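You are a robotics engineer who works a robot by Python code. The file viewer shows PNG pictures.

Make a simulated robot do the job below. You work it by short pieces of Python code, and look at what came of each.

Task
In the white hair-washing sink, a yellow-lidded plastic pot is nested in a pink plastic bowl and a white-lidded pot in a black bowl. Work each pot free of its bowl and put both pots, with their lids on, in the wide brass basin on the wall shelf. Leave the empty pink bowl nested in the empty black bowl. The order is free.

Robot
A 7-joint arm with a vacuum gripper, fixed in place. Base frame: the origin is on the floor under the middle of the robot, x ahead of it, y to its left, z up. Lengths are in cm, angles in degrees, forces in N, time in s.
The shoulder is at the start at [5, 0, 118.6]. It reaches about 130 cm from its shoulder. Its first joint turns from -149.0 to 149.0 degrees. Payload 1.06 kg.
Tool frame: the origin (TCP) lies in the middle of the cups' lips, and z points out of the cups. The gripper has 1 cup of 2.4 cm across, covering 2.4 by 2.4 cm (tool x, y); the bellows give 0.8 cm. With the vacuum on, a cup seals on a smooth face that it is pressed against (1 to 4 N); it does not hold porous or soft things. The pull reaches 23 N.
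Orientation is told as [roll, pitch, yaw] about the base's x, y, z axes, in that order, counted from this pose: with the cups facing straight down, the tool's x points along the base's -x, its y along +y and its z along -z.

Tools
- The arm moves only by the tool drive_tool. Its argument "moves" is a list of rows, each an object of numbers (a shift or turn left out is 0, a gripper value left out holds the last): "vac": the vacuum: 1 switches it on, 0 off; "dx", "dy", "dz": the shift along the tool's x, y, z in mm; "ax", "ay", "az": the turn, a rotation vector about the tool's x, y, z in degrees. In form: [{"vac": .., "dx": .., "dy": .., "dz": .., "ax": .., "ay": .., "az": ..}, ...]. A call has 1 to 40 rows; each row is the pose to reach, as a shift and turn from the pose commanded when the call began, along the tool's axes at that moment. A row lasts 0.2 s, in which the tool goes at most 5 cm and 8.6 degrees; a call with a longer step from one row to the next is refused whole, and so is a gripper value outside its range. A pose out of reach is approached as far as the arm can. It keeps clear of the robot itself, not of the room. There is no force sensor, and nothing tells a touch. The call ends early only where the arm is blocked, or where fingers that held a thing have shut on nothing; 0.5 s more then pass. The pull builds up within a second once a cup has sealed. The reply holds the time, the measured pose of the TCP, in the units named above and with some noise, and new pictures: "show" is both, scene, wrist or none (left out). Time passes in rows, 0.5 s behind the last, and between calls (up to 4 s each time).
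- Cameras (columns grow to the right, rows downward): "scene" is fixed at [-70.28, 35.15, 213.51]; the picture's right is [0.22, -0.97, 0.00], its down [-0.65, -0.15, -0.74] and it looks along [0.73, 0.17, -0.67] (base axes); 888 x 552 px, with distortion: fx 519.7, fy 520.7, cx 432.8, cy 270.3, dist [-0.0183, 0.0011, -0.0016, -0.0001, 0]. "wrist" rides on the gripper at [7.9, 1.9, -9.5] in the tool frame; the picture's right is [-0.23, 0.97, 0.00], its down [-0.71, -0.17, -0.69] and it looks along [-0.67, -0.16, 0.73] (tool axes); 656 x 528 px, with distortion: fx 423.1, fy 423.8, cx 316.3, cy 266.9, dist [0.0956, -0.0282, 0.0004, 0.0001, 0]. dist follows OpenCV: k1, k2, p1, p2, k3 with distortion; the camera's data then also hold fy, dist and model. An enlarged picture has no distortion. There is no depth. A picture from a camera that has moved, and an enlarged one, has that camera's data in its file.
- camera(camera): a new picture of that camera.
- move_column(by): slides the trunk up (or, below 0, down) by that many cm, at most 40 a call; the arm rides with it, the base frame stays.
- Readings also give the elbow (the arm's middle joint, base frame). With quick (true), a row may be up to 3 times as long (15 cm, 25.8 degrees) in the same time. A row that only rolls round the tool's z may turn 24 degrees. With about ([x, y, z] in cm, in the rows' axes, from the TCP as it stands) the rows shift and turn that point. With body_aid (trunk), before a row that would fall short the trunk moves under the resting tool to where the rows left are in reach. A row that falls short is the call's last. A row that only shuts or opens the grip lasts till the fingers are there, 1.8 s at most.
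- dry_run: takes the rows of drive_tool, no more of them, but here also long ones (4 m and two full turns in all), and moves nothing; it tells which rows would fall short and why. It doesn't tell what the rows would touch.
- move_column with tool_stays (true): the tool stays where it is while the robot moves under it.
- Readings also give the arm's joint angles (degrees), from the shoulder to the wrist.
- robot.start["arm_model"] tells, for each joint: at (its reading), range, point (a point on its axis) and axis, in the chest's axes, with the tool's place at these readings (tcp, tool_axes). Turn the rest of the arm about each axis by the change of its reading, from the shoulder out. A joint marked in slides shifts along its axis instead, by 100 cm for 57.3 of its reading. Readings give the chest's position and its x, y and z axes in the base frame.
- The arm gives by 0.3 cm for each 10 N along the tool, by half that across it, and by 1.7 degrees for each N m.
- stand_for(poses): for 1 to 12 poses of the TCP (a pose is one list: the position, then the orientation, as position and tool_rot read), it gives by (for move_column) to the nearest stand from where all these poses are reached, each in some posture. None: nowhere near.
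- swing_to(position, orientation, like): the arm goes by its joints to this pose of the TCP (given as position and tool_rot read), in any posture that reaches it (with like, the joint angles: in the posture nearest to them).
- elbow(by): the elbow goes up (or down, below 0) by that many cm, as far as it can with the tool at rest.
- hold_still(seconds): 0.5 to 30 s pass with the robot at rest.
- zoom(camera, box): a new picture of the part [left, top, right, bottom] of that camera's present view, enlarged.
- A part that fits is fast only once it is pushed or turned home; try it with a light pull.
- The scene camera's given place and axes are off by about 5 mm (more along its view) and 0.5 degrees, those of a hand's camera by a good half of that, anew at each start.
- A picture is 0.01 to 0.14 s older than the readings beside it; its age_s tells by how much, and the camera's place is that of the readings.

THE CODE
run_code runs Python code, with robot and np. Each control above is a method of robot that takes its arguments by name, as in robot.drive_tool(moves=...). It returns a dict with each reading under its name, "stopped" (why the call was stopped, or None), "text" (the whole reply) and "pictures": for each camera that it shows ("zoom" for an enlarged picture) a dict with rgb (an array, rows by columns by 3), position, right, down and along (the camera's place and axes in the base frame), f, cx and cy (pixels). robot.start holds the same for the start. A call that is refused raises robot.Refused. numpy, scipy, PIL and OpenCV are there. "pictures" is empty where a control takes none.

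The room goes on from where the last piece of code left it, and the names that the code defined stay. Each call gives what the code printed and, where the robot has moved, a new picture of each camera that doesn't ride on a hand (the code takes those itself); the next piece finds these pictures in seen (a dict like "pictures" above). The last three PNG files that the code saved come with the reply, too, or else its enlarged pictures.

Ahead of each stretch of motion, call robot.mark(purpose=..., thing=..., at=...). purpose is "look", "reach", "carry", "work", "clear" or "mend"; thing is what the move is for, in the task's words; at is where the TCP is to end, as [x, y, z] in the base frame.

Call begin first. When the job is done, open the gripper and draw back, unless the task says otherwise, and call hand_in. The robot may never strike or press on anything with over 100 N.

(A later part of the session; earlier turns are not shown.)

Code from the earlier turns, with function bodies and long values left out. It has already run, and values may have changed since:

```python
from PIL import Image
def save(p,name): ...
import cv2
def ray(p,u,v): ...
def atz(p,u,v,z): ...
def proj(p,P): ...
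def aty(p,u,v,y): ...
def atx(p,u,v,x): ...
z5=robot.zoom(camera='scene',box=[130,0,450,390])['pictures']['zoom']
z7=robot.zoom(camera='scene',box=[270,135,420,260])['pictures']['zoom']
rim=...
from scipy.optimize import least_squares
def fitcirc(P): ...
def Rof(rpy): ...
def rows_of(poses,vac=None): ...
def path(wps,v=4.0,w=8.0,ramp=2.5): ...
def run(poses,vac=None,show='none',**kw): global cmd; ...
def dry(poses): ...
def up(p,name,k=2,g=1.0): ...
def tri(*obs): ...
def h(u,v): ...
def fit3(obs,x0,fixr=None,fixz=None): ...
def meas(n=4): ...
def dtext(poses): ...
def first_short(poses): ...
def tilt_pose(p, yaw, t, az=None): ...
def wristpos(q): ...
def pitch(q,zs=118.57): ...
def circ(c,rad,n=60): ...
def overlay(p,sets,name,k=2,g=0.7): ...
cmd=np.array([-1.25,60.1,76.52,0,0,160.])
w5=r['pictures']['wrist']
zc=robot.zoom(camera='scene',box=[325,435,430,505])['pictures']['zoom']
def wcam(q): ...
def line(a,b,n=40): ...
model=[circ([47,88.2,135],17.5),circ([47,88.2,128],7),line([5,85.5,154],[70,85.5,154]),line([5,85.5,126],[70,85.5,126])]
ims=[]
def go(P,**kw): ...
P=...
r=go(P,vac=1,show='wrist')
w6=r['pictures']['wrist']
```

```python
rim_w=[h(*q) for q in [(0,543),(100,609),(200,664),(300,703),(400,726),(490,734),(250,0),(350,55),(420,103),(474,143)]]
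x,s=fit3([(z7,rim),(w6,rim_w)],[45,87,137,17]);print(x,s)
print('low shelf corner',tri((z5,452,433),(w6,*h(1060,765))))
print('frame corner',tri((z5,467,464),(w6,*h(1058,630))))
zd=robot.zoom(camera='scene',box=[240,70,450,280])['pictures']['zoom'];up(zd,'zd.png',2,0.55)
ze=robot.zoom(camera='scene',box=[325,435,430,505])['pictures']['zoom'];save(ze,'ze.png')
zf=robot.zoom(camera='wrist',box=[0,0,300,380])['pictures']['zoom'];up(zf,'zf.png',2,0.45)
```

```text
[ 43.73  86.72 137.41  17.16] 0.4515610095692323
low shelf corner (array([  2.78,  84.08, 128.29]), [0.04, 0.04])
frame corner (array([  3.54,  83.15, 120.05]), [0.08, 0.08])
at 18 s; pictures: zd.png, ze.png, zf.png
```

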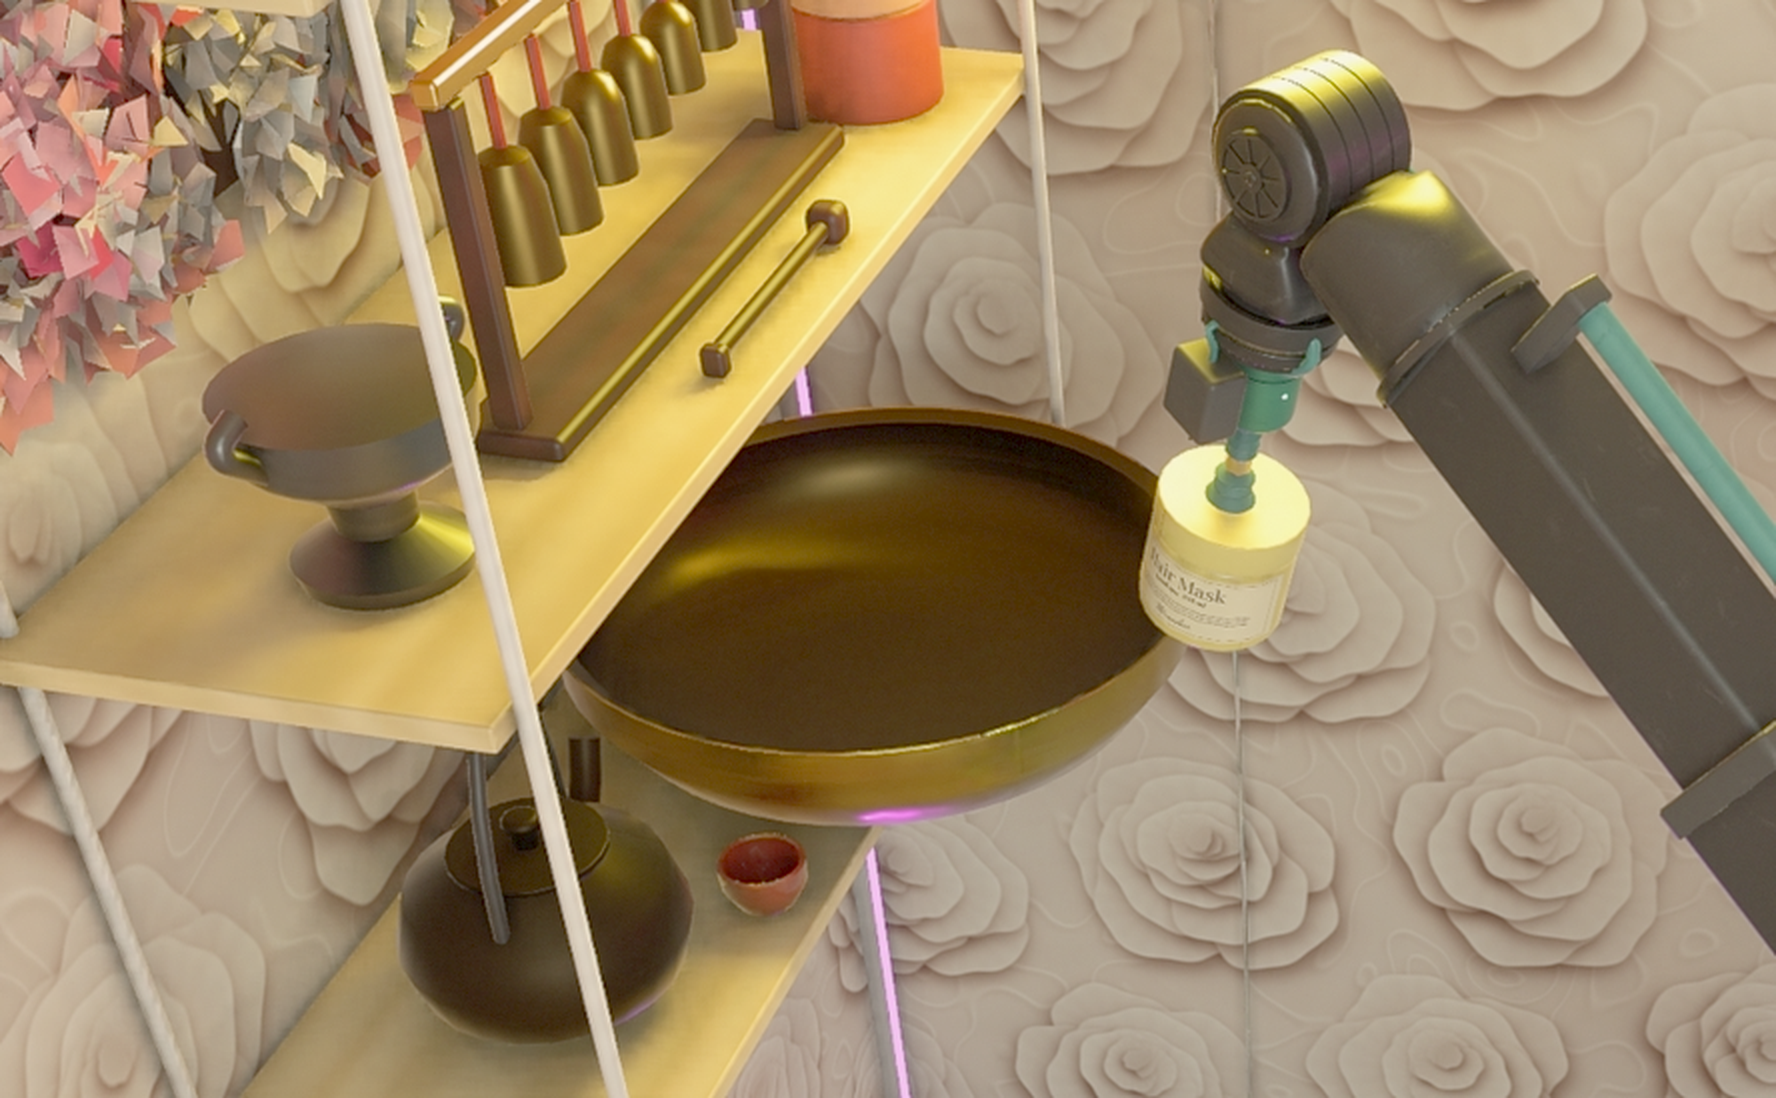

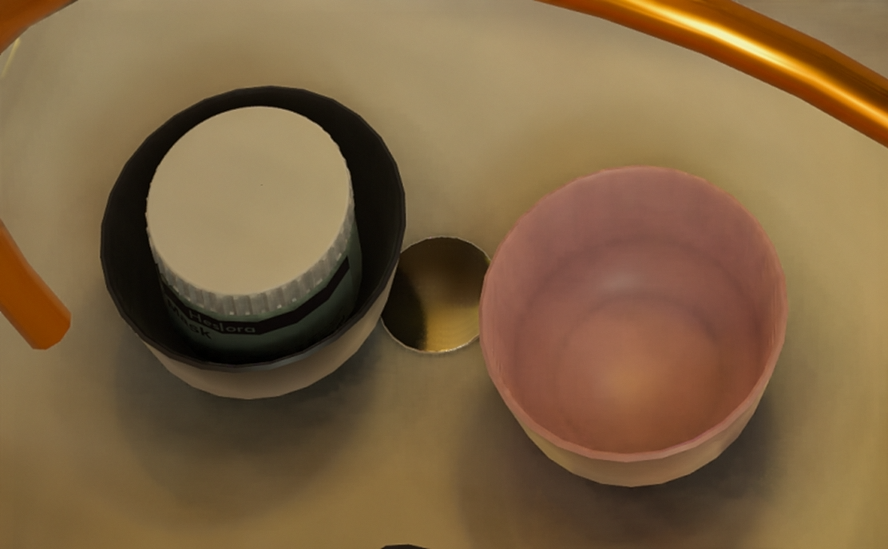

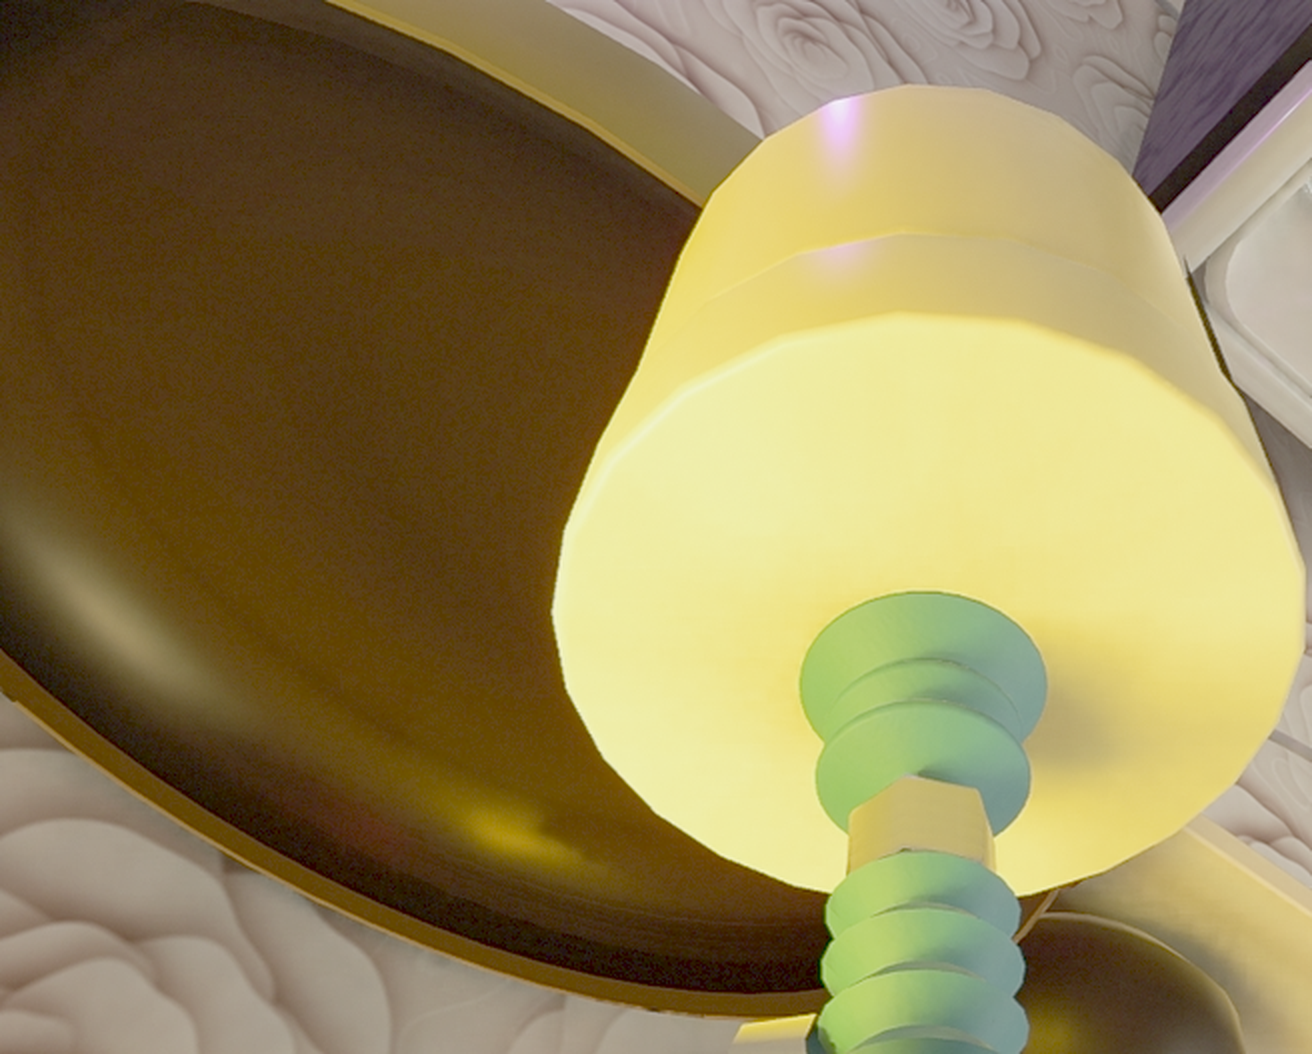

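```python
lip_s=[(650,100),(580,70),(480,56),(380,62),(330,72),(200,303),(260,331),(340,345),(420,347),(520,332),(600,304),(660,262)]
x,s=fit3([(z7,lip_s),(w6,rim_w)],[45,87,137,17]);print(x,s)
for p,pts in [(z7,lip_s),(w6,rim_w)]:
    print(np.array([np.linalg.norm(atz(p,*q,x[2])[:2]-x[:2])-x[3] for q in pts]))
for z in (136,137,138,139,140):
    c,rr,e=fitcirc([atz(z7,*q,z) for q in lip_s]);print(z,c,round(rr,2),round(e,2),np.array([np.linalg.norm(atz(w6,*q,z)[:2]-c) for q in rim_w]))
print('tcp in scene',proj(zd,r['position'])*2, 'seen (1231,488)')
zg=robot.zoom(camera='scene',box=[278,140,414,232])['pictures']['zoom'];up(zg,'zg.png',2,0.4)
up(z7,'z7b.png',2,0.4)
```

```text
[ 43.76  86.74 137.4   17.17] 0.487063591518707
[-0.32 -0.46 -0.63 -0.59 -0.49  0.03  0.04 -0.16 -0.14 -0.1  -0.01 -0.2 ]
[ 0.7   0.67  0.86  0.51 -0.36 -1.01  0.56  0.46  0.35  0.3 ]
136 [45.61 87.63] 17.2 0.09 [19.77 20.36 21.12 21.17 20.52 19.86 17.17 17.24 17.27 17.35]
137 [44.12 86.95] 16.97 0.09 [18.51 18.62 18.94 18.65 17.8  17.1  17.58 17.5  17.41 17.38]
138 [42.62 86.27] 16.75 0.09 [17.42 17.03 16.86 16.2  15.11 14.33 18.05 17.85 17.65 17.52]
139 [41.13 85.6 ] 16.53 0.09 [16.53 15.64 14.94 13.84 12.45 11.57 18.57 18.27 17.99 17.78]
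140 [39.63 84.92] 16.31 0.09 [15.89 14.51 13.25 11.65  9.85  8.8  19.15 18.77 18.43 18.15]
tcp in scene [[1233.27  492.64]] seen (1231,488)
at 18 s; pictures: zg.png, z7b.png
```

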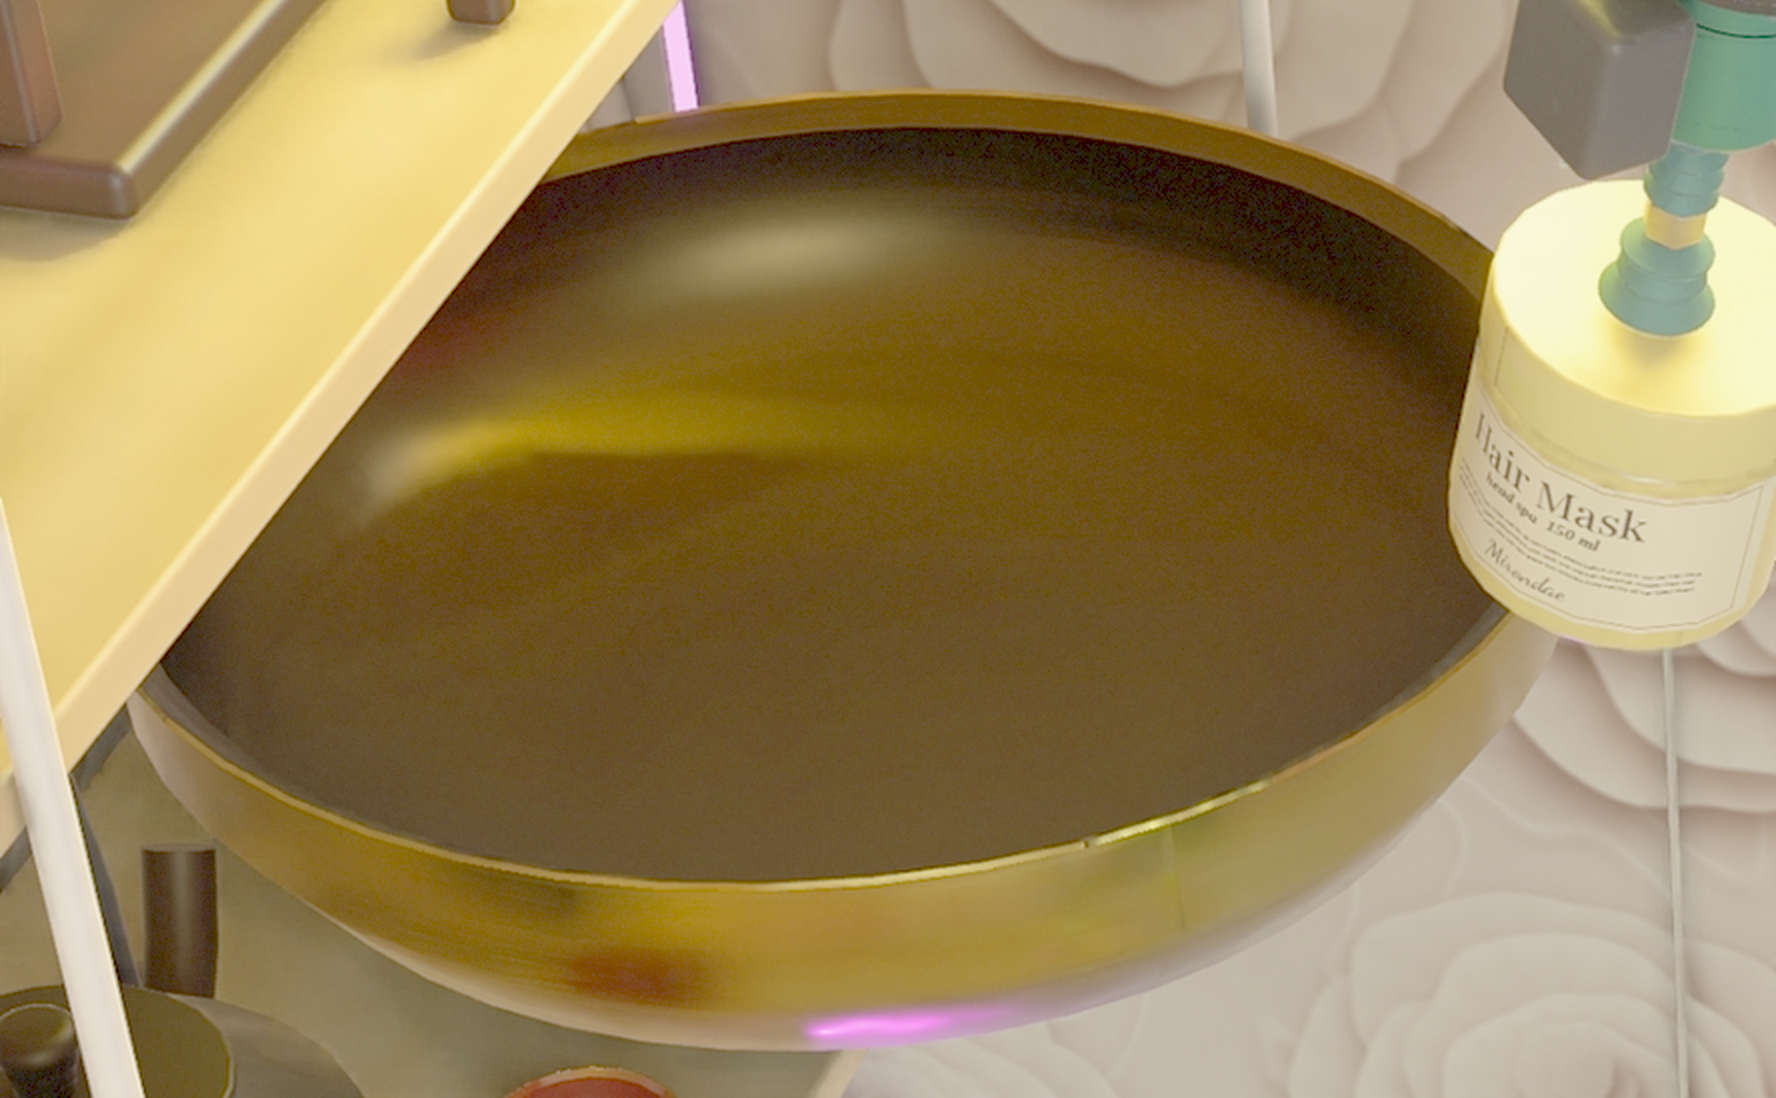

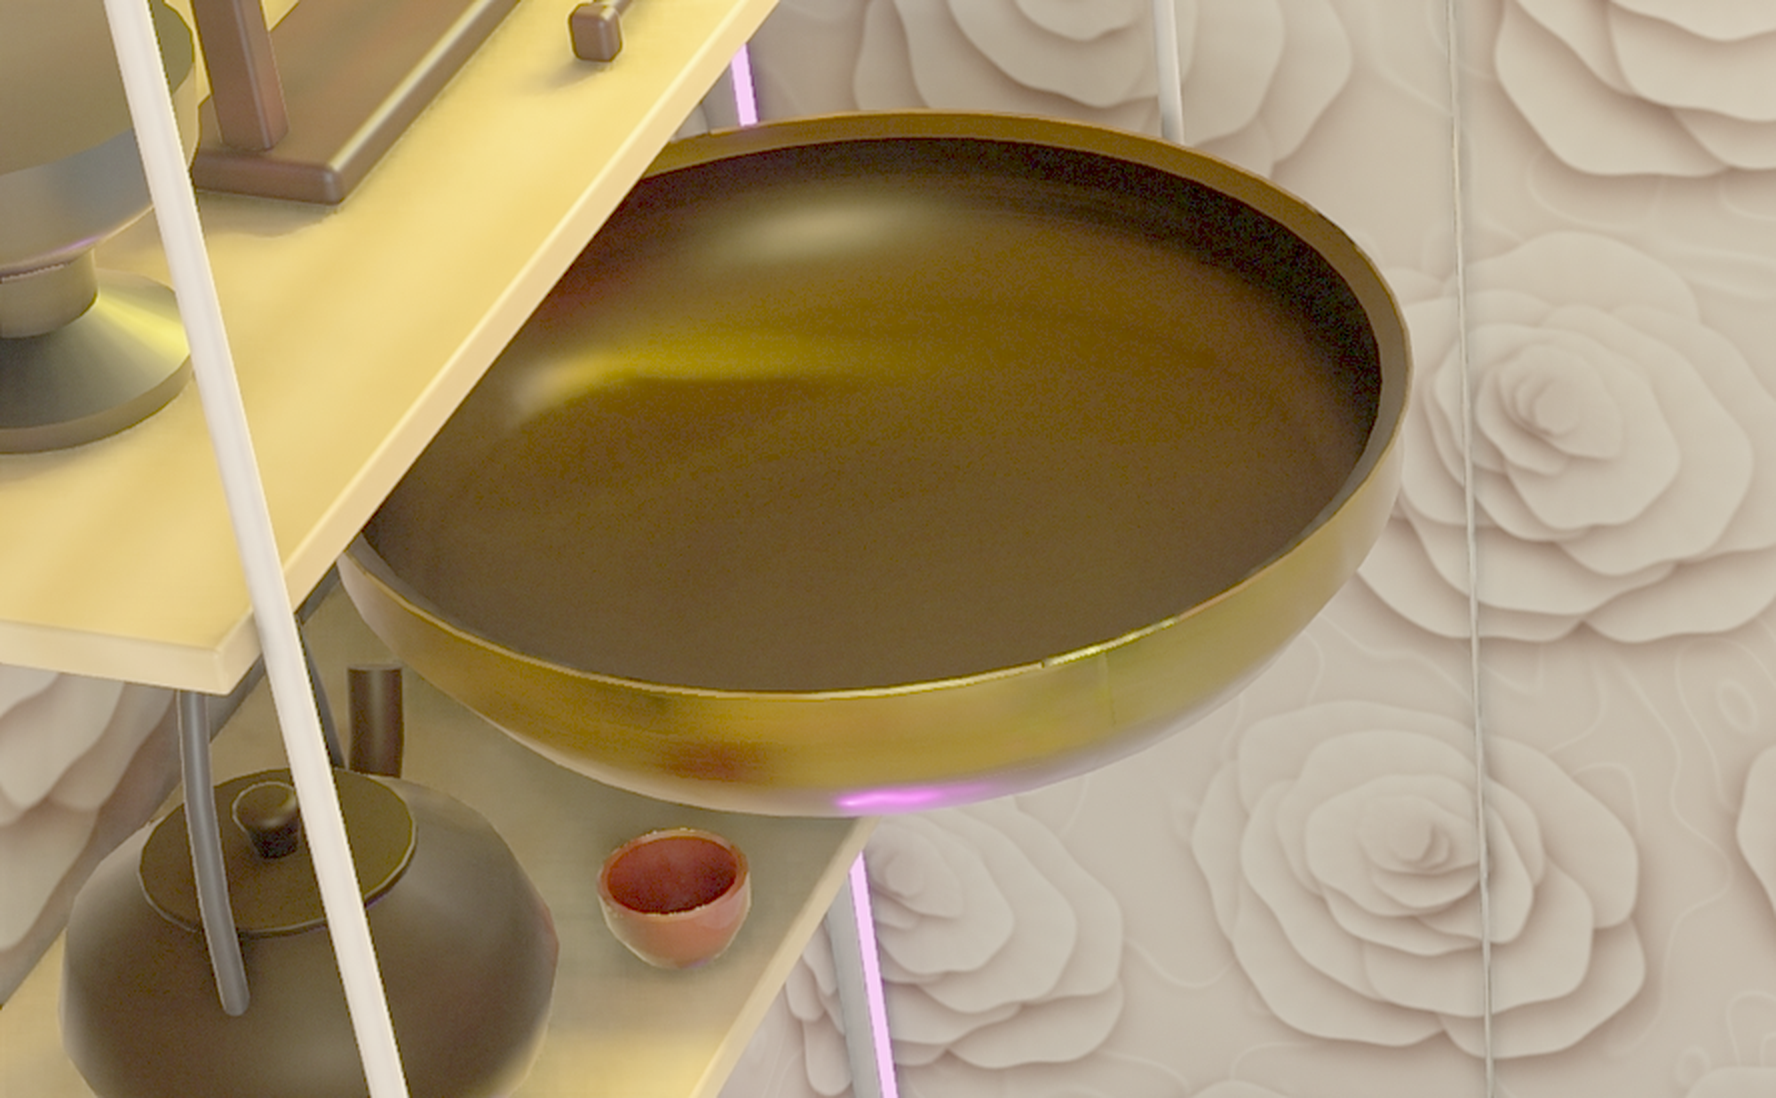

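```python
lip_s=[h(*q) for q in [(1410,360),(1400,295),(1360,245),(1290,196),(1200,152),(1080,122),(950,111),(820,117),(700,134),(345,552),(400,603),(480,644),(600,678),(720,693),(860,695),(1000,676),(1150,630),(1260,575),(1340,510),(1392,440)]]
rim_w=[h(*q) for q in [(0,543),(100,606),(200,661),(300,700),(400,723),(490,733),(725,645),(712,668),(250,2),(350,57),(420,105),(474,145)]]
def fitplane(obs,x0):
    def res(x):
        n=np.array([x[4],x[5],1.]);n/=np.linalg.norm(n);out=[]
        for p,pts in obs:
            for q in pts:
                o,d=ray(p,*q);X=o+d*((x[:3]-o)@n)/(d@n);out.append(np.linalg.norm(X-x[:3])-x[3])
        return np.array(out)
    s=least_squares(res,x0);return s.x,s.fun
print(fitplane([(z7,lip_s),(w6,rim_w)],[44,87,137,17,0,0]))
for z in (136,137,138): print(z,fitcirc([atz(w6,*q,z) for q in rim_w]),fitcirc([atz(z7,*q,z) for q in lip_s]))
x,s=fit3([(z7,lip_s),(w6,rim_w)],[45,87,137,17]);print(x,s)
overlay(w6,[circ(x[:3],x[3],150)],'w6.png',2,0.55)
sil=np.array([h(*q) for q in [(1411,360),(1400,490),(1375,550),(1320,615),(1250,678),(1170,738),(1090,775),(1000,798),(920,810),(850,817),(760,813),(680,802),(600,781),(540,750),(470,712),(400,660),(360,615),(338,565),(325,480),(330,300),(500,100),(1000,50),(1420,200)]],np.float32)
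c,rr,_=fitcirc([atz(z7,*q,137.3) for q in lip_s])
for z in np.arange(137,125,-1.):
    best=0
    for R in np.arange(1,18,0.1):
        if all(cv2.pointPolygonTest(sil,(float(u),float(v)),True)>-1 for u,v in proj(z7,circ([*c,z],R))): best=R
    print(z,round(best,1))
```

```text
(array([ 44.37,  87.06, 136.96,  17.17,   0.01,  -0.02]), array([ 0.05,  0.35,  0.27,  0.05,  0.1 , -0.04, -0.29, -0.54, -0.54,
        0.04,  0.18,  0.16,  0.06, -0.04, -0.  , -0.06, -0.2 , -0.21,
       -0.21, -0.08,  0.6 ,  0.22,  0.39,  0.17, -0.39, -0.52,  0.08,
        0.18,  0.15,  0.08,  0.  , -0.01]))
136 (array([44.97, 89.14]), np.float64(18.796763676809327), np.float64(0.21296180776735232)) (array([45.68, 87.5 ]), np.float64(17.22265524393068), np.float64(0.09591067096300218))
137 (array([44.9 , 87.42]), np.float64(17.779622785206723), np.float64(0.20143790042063664)) (array([44.18, 86.82]), np.float64(17.00045610518789), np.float64(0.0946732735824954))
138 (array([44.83, 85.7 ]), np.float64(16.762481893604484), np.float64(0.1899139930739196)) (array([42.68, 86.15]), np.float64(16.77825696644539), np.float64(0.093435876201992))
[ 44.03  86.91 137.23  17.16] 0.37923723378764995
137.0 16.4
136.0 16.6
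135.0 16.7
134.0 16.5
133.0 15.7
132.0 14.9
131.0 14.0
130.0 12.8
129.0 11.5
128.0 10.1
127.0 8.8
126.0 7.4
at 18 s; pictures: w6.png
```

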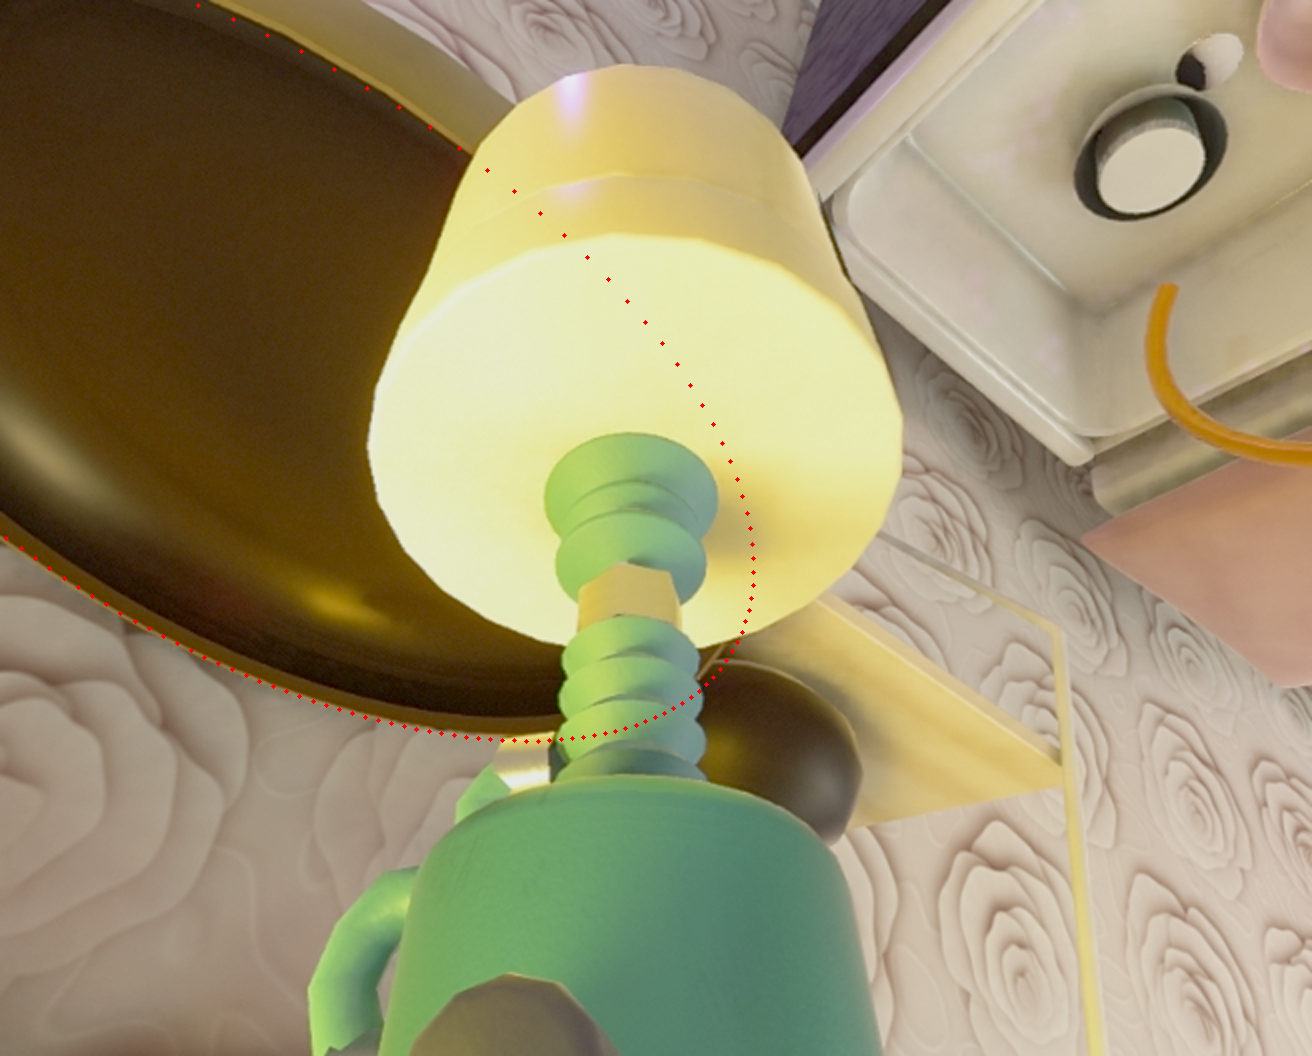

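```python
w=wristpos(cmd);print(w,proj(zd,w)*2,'px/cm',2*zd['f']/((w-zd['position'])@zd['along']))
print('mid shelf edge',[atz(zd,*h(*q),155.7) for q in [(497,725),(750,420),(1022,55)]])
def place_pose(bottom,H,yaw,t,az):
    q=tilt_pose(bottom,yaw,t,az);q[:3]=np.array(bottom)-H*Rof(q[3:])[:,2];return q
qA=place_pose([48.6,81.6,131.8],6.9,165,9,58)
P=path([tilt_pose([45.5,76,146],157,14),qA],v=3.0)
for q in P:
    b=q[:3]+6.9*Rof(q[3:])[:,2];print(q[:3],'bottom',b,'r',round(np.hypot(b[0]-44.3,b[1]-86.8),1),'wrist',wristpos(q))
print(dtext(P))
```

```text
[ 37.51  61.3  165.05] [[1312.89  147.7 ]] px/cm 23.63567773276308
mid shelf edge [array([  2.8 ,  83.92, 155.7 ]), array([ 26.05,  83.49, 155.7 ]), array([ 66.39,  84.36, 155.7 ])]
[ 40.27  66.48 146.5 ] bottom [ 41.16  68.16 139.86] r 18.9 wrist [ 37.78  61.8  165.06]
[ 41.06  67.93 146.49] bottom [ 41.95  69.58 139.85] r 17.4 wrist [ 38.6   63.29 165.06]
[ 42.39  70.33 146.43] bottom [ 43.26  71.95 139.78] r 14.9 wrist [ 39.97  65.81 165.03]
[ 43.72  72.74 146.31] bottom [ 44.56  74.3  139.64] r 12.5 wrist [ 41.37  68.36 164.96]
[ 45.03  75.14 146.1 ] bottom [ 45.84  76.64 139.42] r 10.3 wrist [ 42.79  70.94 164.81]
[ 46.25  77.38 145.25] bottom [ 46.99  78.78 138.53] r 8.5 wrist [ 44.17  73.47 164.03]
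[ 47.07  78.89 143.12] bottom [ 47.75  80.13 136.36] r 7.5 wrist [ 45.16  75.43 162.01]
[ 47.66  79.98 140.67] bottom [ 48.28  81.05 133.88] r 7.0 wrist [ 45.92  77.01 159.66]
[ 47.94  80.52 139.13] bottom [ 48.53  81.47 132.32] r 6.8 wrist [ 46.31  77.85 158.18]
[ 48.03  80.68 138.62] bottom [ 48.6  81.6 131.8] r 6.7 wrist [ 46.43  78.12 157.68]
every row is in reach
at 18 s; pictures: scene
```

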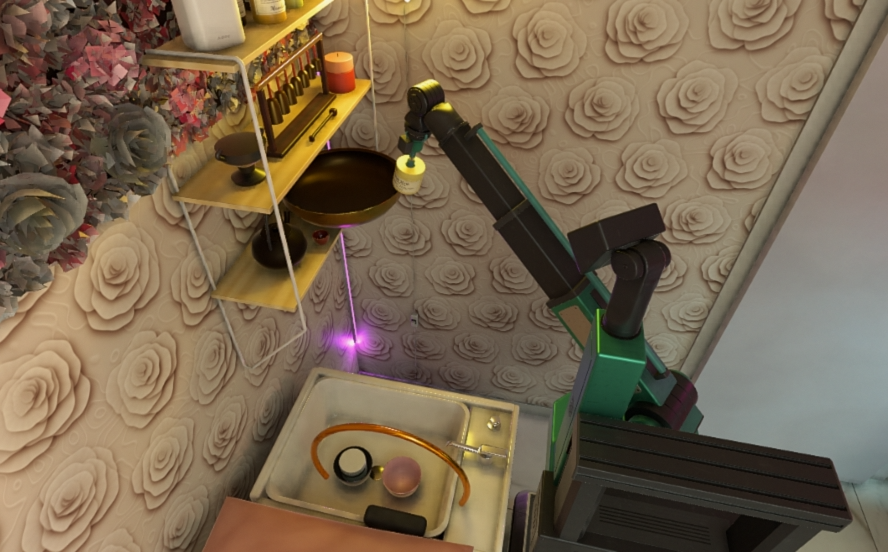

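```python
qA=place_pose([48.6,81.5,132.2],6.9,165,9,58)
P=path([tilt_pose([45.5,76,146.6],157,14),qA],v=3.0)
robot.mark(purpose='carry',thing='yellow-lidded pot',at=[48.0,80.6,137.3])
r=go(P,vac=1,show='wrist')
w7=r['pictures']['wrist'];overlay(w7,[circ([44.3,86.8,137.3],17.1,150)],'w7.png',2,0.55)
zh=robot.zoom(camera='scene',box=[260,80,440,240])['pictures']['zoom'];up(zh,'zh.png',2,0.55)
```

```text
t 20.1 n 10 stopped None pos [48.12, 80.44, 139.05] [-8.8, 2.6, 164.9] cmd [ 48.03  80.58 139.02  -8.61   2.62 164.8 ] J [-62.0, 116.7, 14.5, 14.5, -0.6, -107.5, -103.4] chest [0.06, 0.0, 113.69]
at 20 s; pictures: scene, w7.png, zh.png
```

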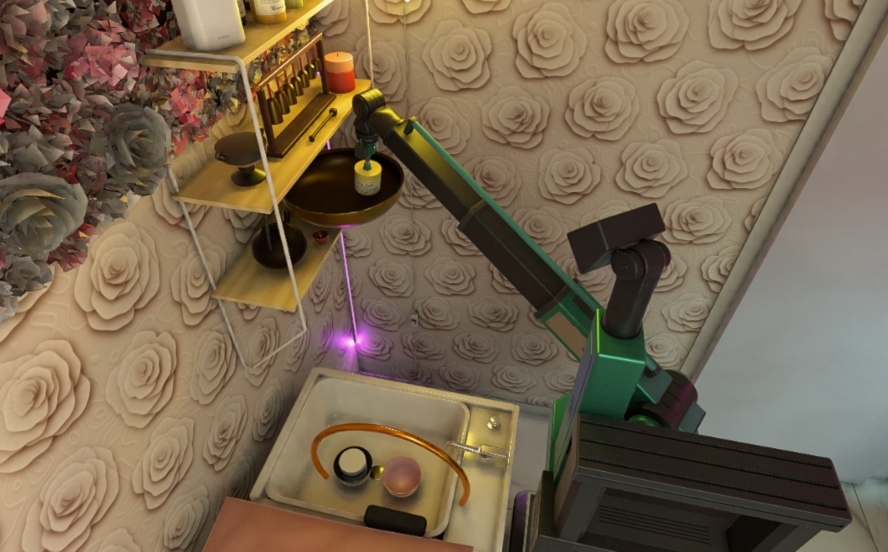

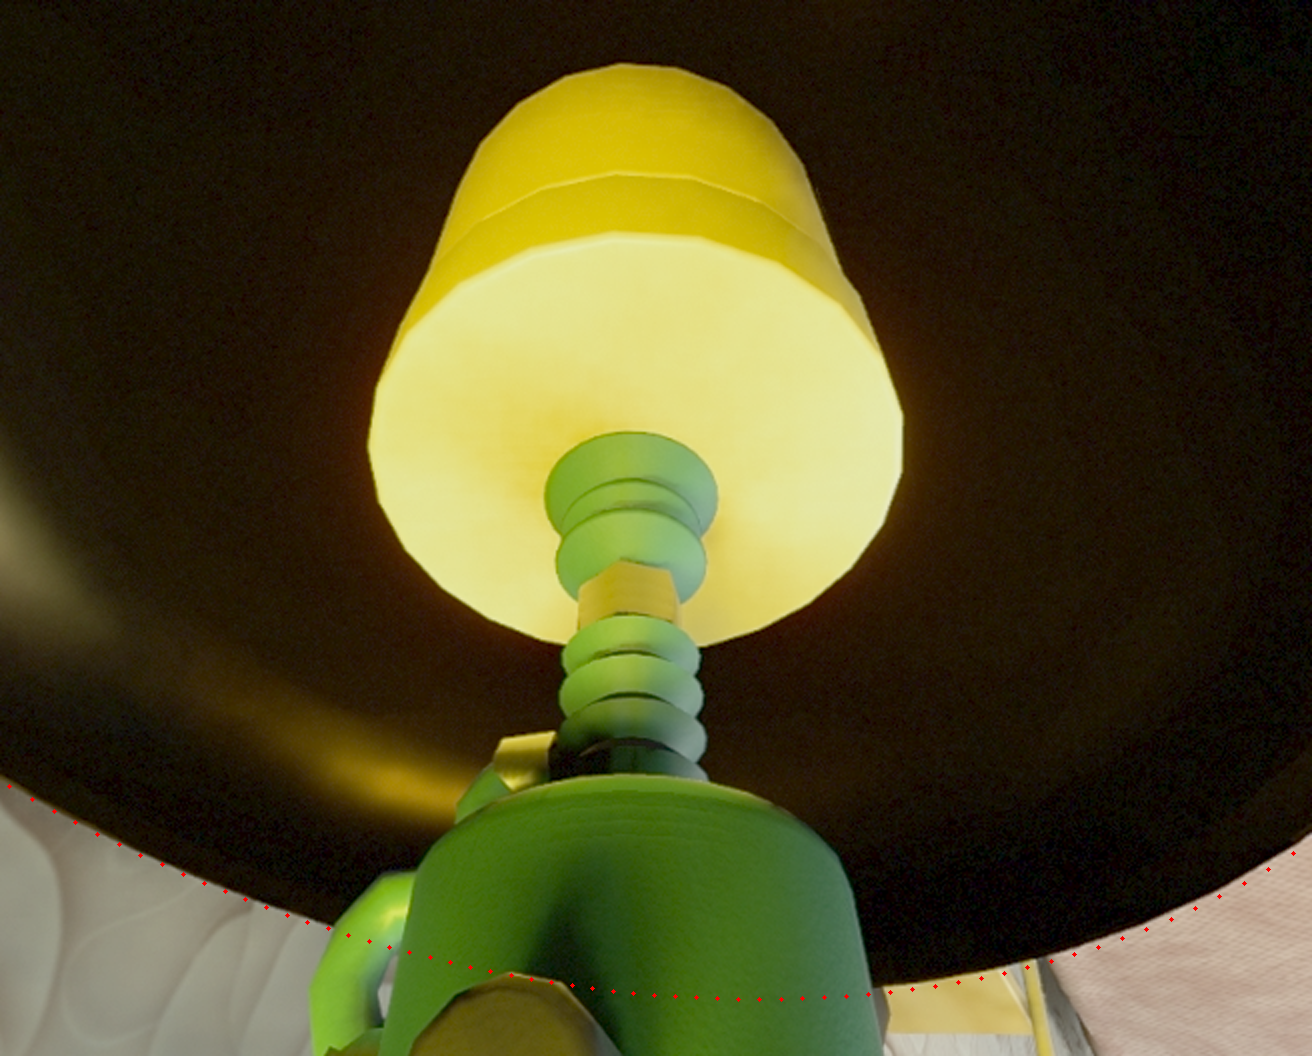

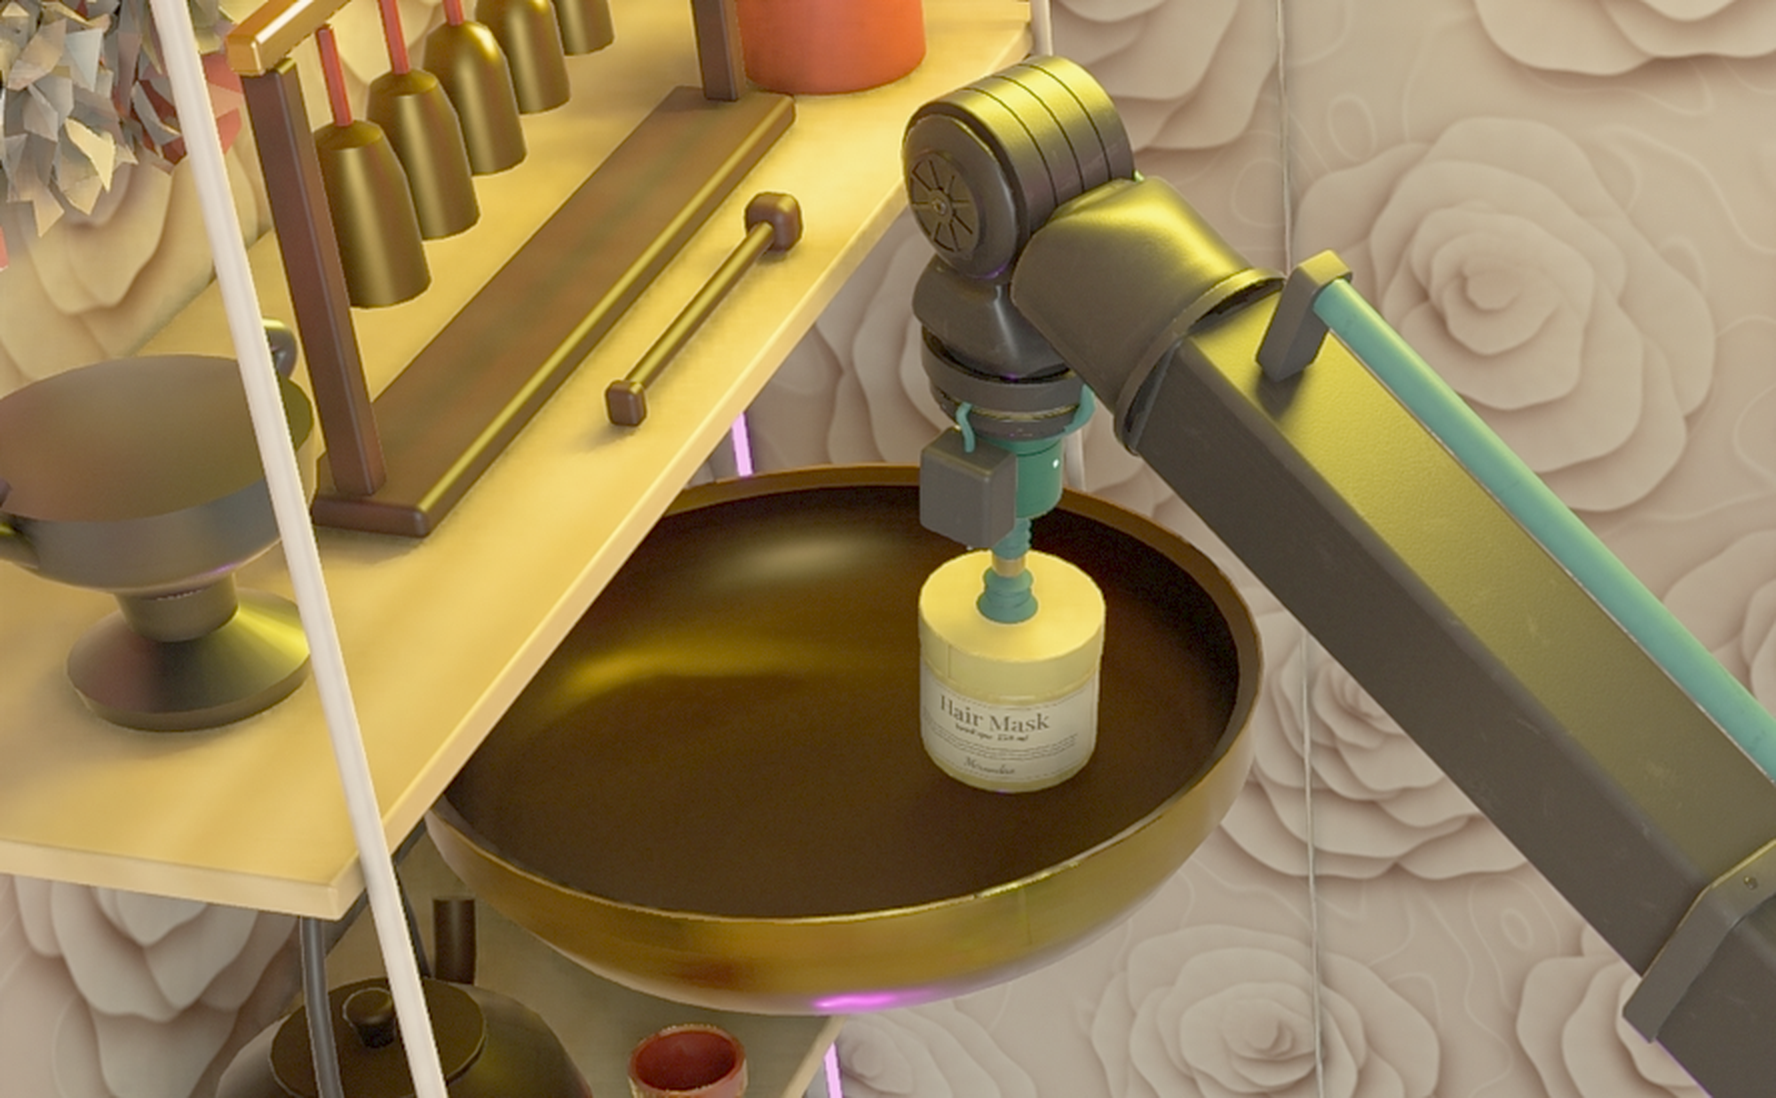

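```python
def shift(a,b,box):
    l,t,rr,bb=box;m=14
    A=cv2.cvtColor(a['rgb'],cv2.COLOR_RGB2GRAY).astype(np.float32);B=cv2.cvtColor(b['rgb'],cv2.COLOR_RGB2GRAY).astype(np.float32)
    res=cv2.matchTemplate(B[t-m:bb+m,l-m:rr+m],A[t:bb,l:rr],cv2.TM_CCOEFF_NORMED)
    j,i=np.unravel_index(res.argmax(),res.shape)
    def sub(v,k): 
        return k+(0.5*(v[k-1]-v[k+1])/(v[k-1]-2*v[k]+v[k+1]) if 0<k<len(v)-1 else 0)
    return np.array([sub(res[j],i)-m,sub(res[:,i],j)-m])
def lower(ref,steps,box=(225,18,415,100),thr=1.2,dirv=(0,0,-1)):
    for dz in steps:
        q=cmd.copy();q[:3]+=dz*np.array(dirv)
        r=run([(cmd+q)/2,q],vac=1,show='wrist');w=r['pictures']['wrist']
        s1=shift(ref,w,box);s2=shift(ref,w,(275,225,355,325));lag=r['position'][2]-cmd[2]
        print('   shift',s1,s2,'lag',round(lag,2),r['chest axes'][2])
        if max(np.linalg.norm(s1),np.linalg.norm(s2))>thr or lag>0.22 or r['stopped']: print('contact');break
    return r
print(r['chest axes'][2])
r=lower(w7,[0.7,0.5,0.5,0.5,0.4])
w8=r['pictures']['wrist'];overlay(w8,[circ([44.3,86.8,137.3],17.1,150)],'w8.png',2,0.55)
zh2=robot.zoom(camera='scene',box=[260,80,440,240])['pictures']['zoom'];up(zh2,'zh.png',2,0.55)
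```

```text
[0.0001, 0.0002, 1.0]
t 20.8 n 2 stopped None pos [48.06, 80.53, 138.03] [-8.8, 2.6, 164.8] cmd [ 48.03  80.58 138.32  -8.61   2.62 164.8 ] J [-62.0, 116.2, 14.5, 14.5, -0.6, -107.1, -103.3] chest [0.05, 0.0, 113.69]
   shift [-0.06  0.1 ] [ 0.01 -0.02] lag -0.29 [0.0, 0.0002, 1.0]
t 21.7 n 2 stopped None pos [48.02, 80.59, 137.76] [-8.8, 2.6, 164.8] cmd [ 48.03  80.58 137.82  -8.61   2.62 164.8 ] J [-62.0, 116.0, 14.4, 14.4, -0.6, -106.8, -103.3] chest [0.05, -0.01, 113.69]
   shift [-0.06  0.17] [ 0.02 -0.03] lag -0.06 [0.0, 0.0002, 1.0]
t 22.3 n 2 stopped None pos [48.02, 80.61, 137.38] [-8.9, 2.7, 164.8] cmd [ 48.03  80.58 137.32  -8.61   2.62 164.8 ] J [-62.0, 115.8, 14.3, 14.3, -0.6, -106.6, -103.3] chest [0.03, -0.02, 113.7]
   shift [-0.27 -0.01] [0.02 0.07] lag 0.06 [-0.0002, 0.0001, 1.0]
t 23.0 n 2 stopped None pos [48.05, 80.68, 137.04] [-8.8, 2.8, 164.8] cmd [ 48.03  80.58 136.82  -8.61   2.62 164.8 ] J [-62.1, 115.6, 14.3, 14.3, -0.8, -106.4, -103.3] chest [0.03, -0.03, 113.69]
   shift [ 0.04 -0.75] [0.01 0.93] lag 0.22 [-0.0002, 0.0, 1.0]
contact
at 23 s; pictures: scene, w8.png, zh.png
```

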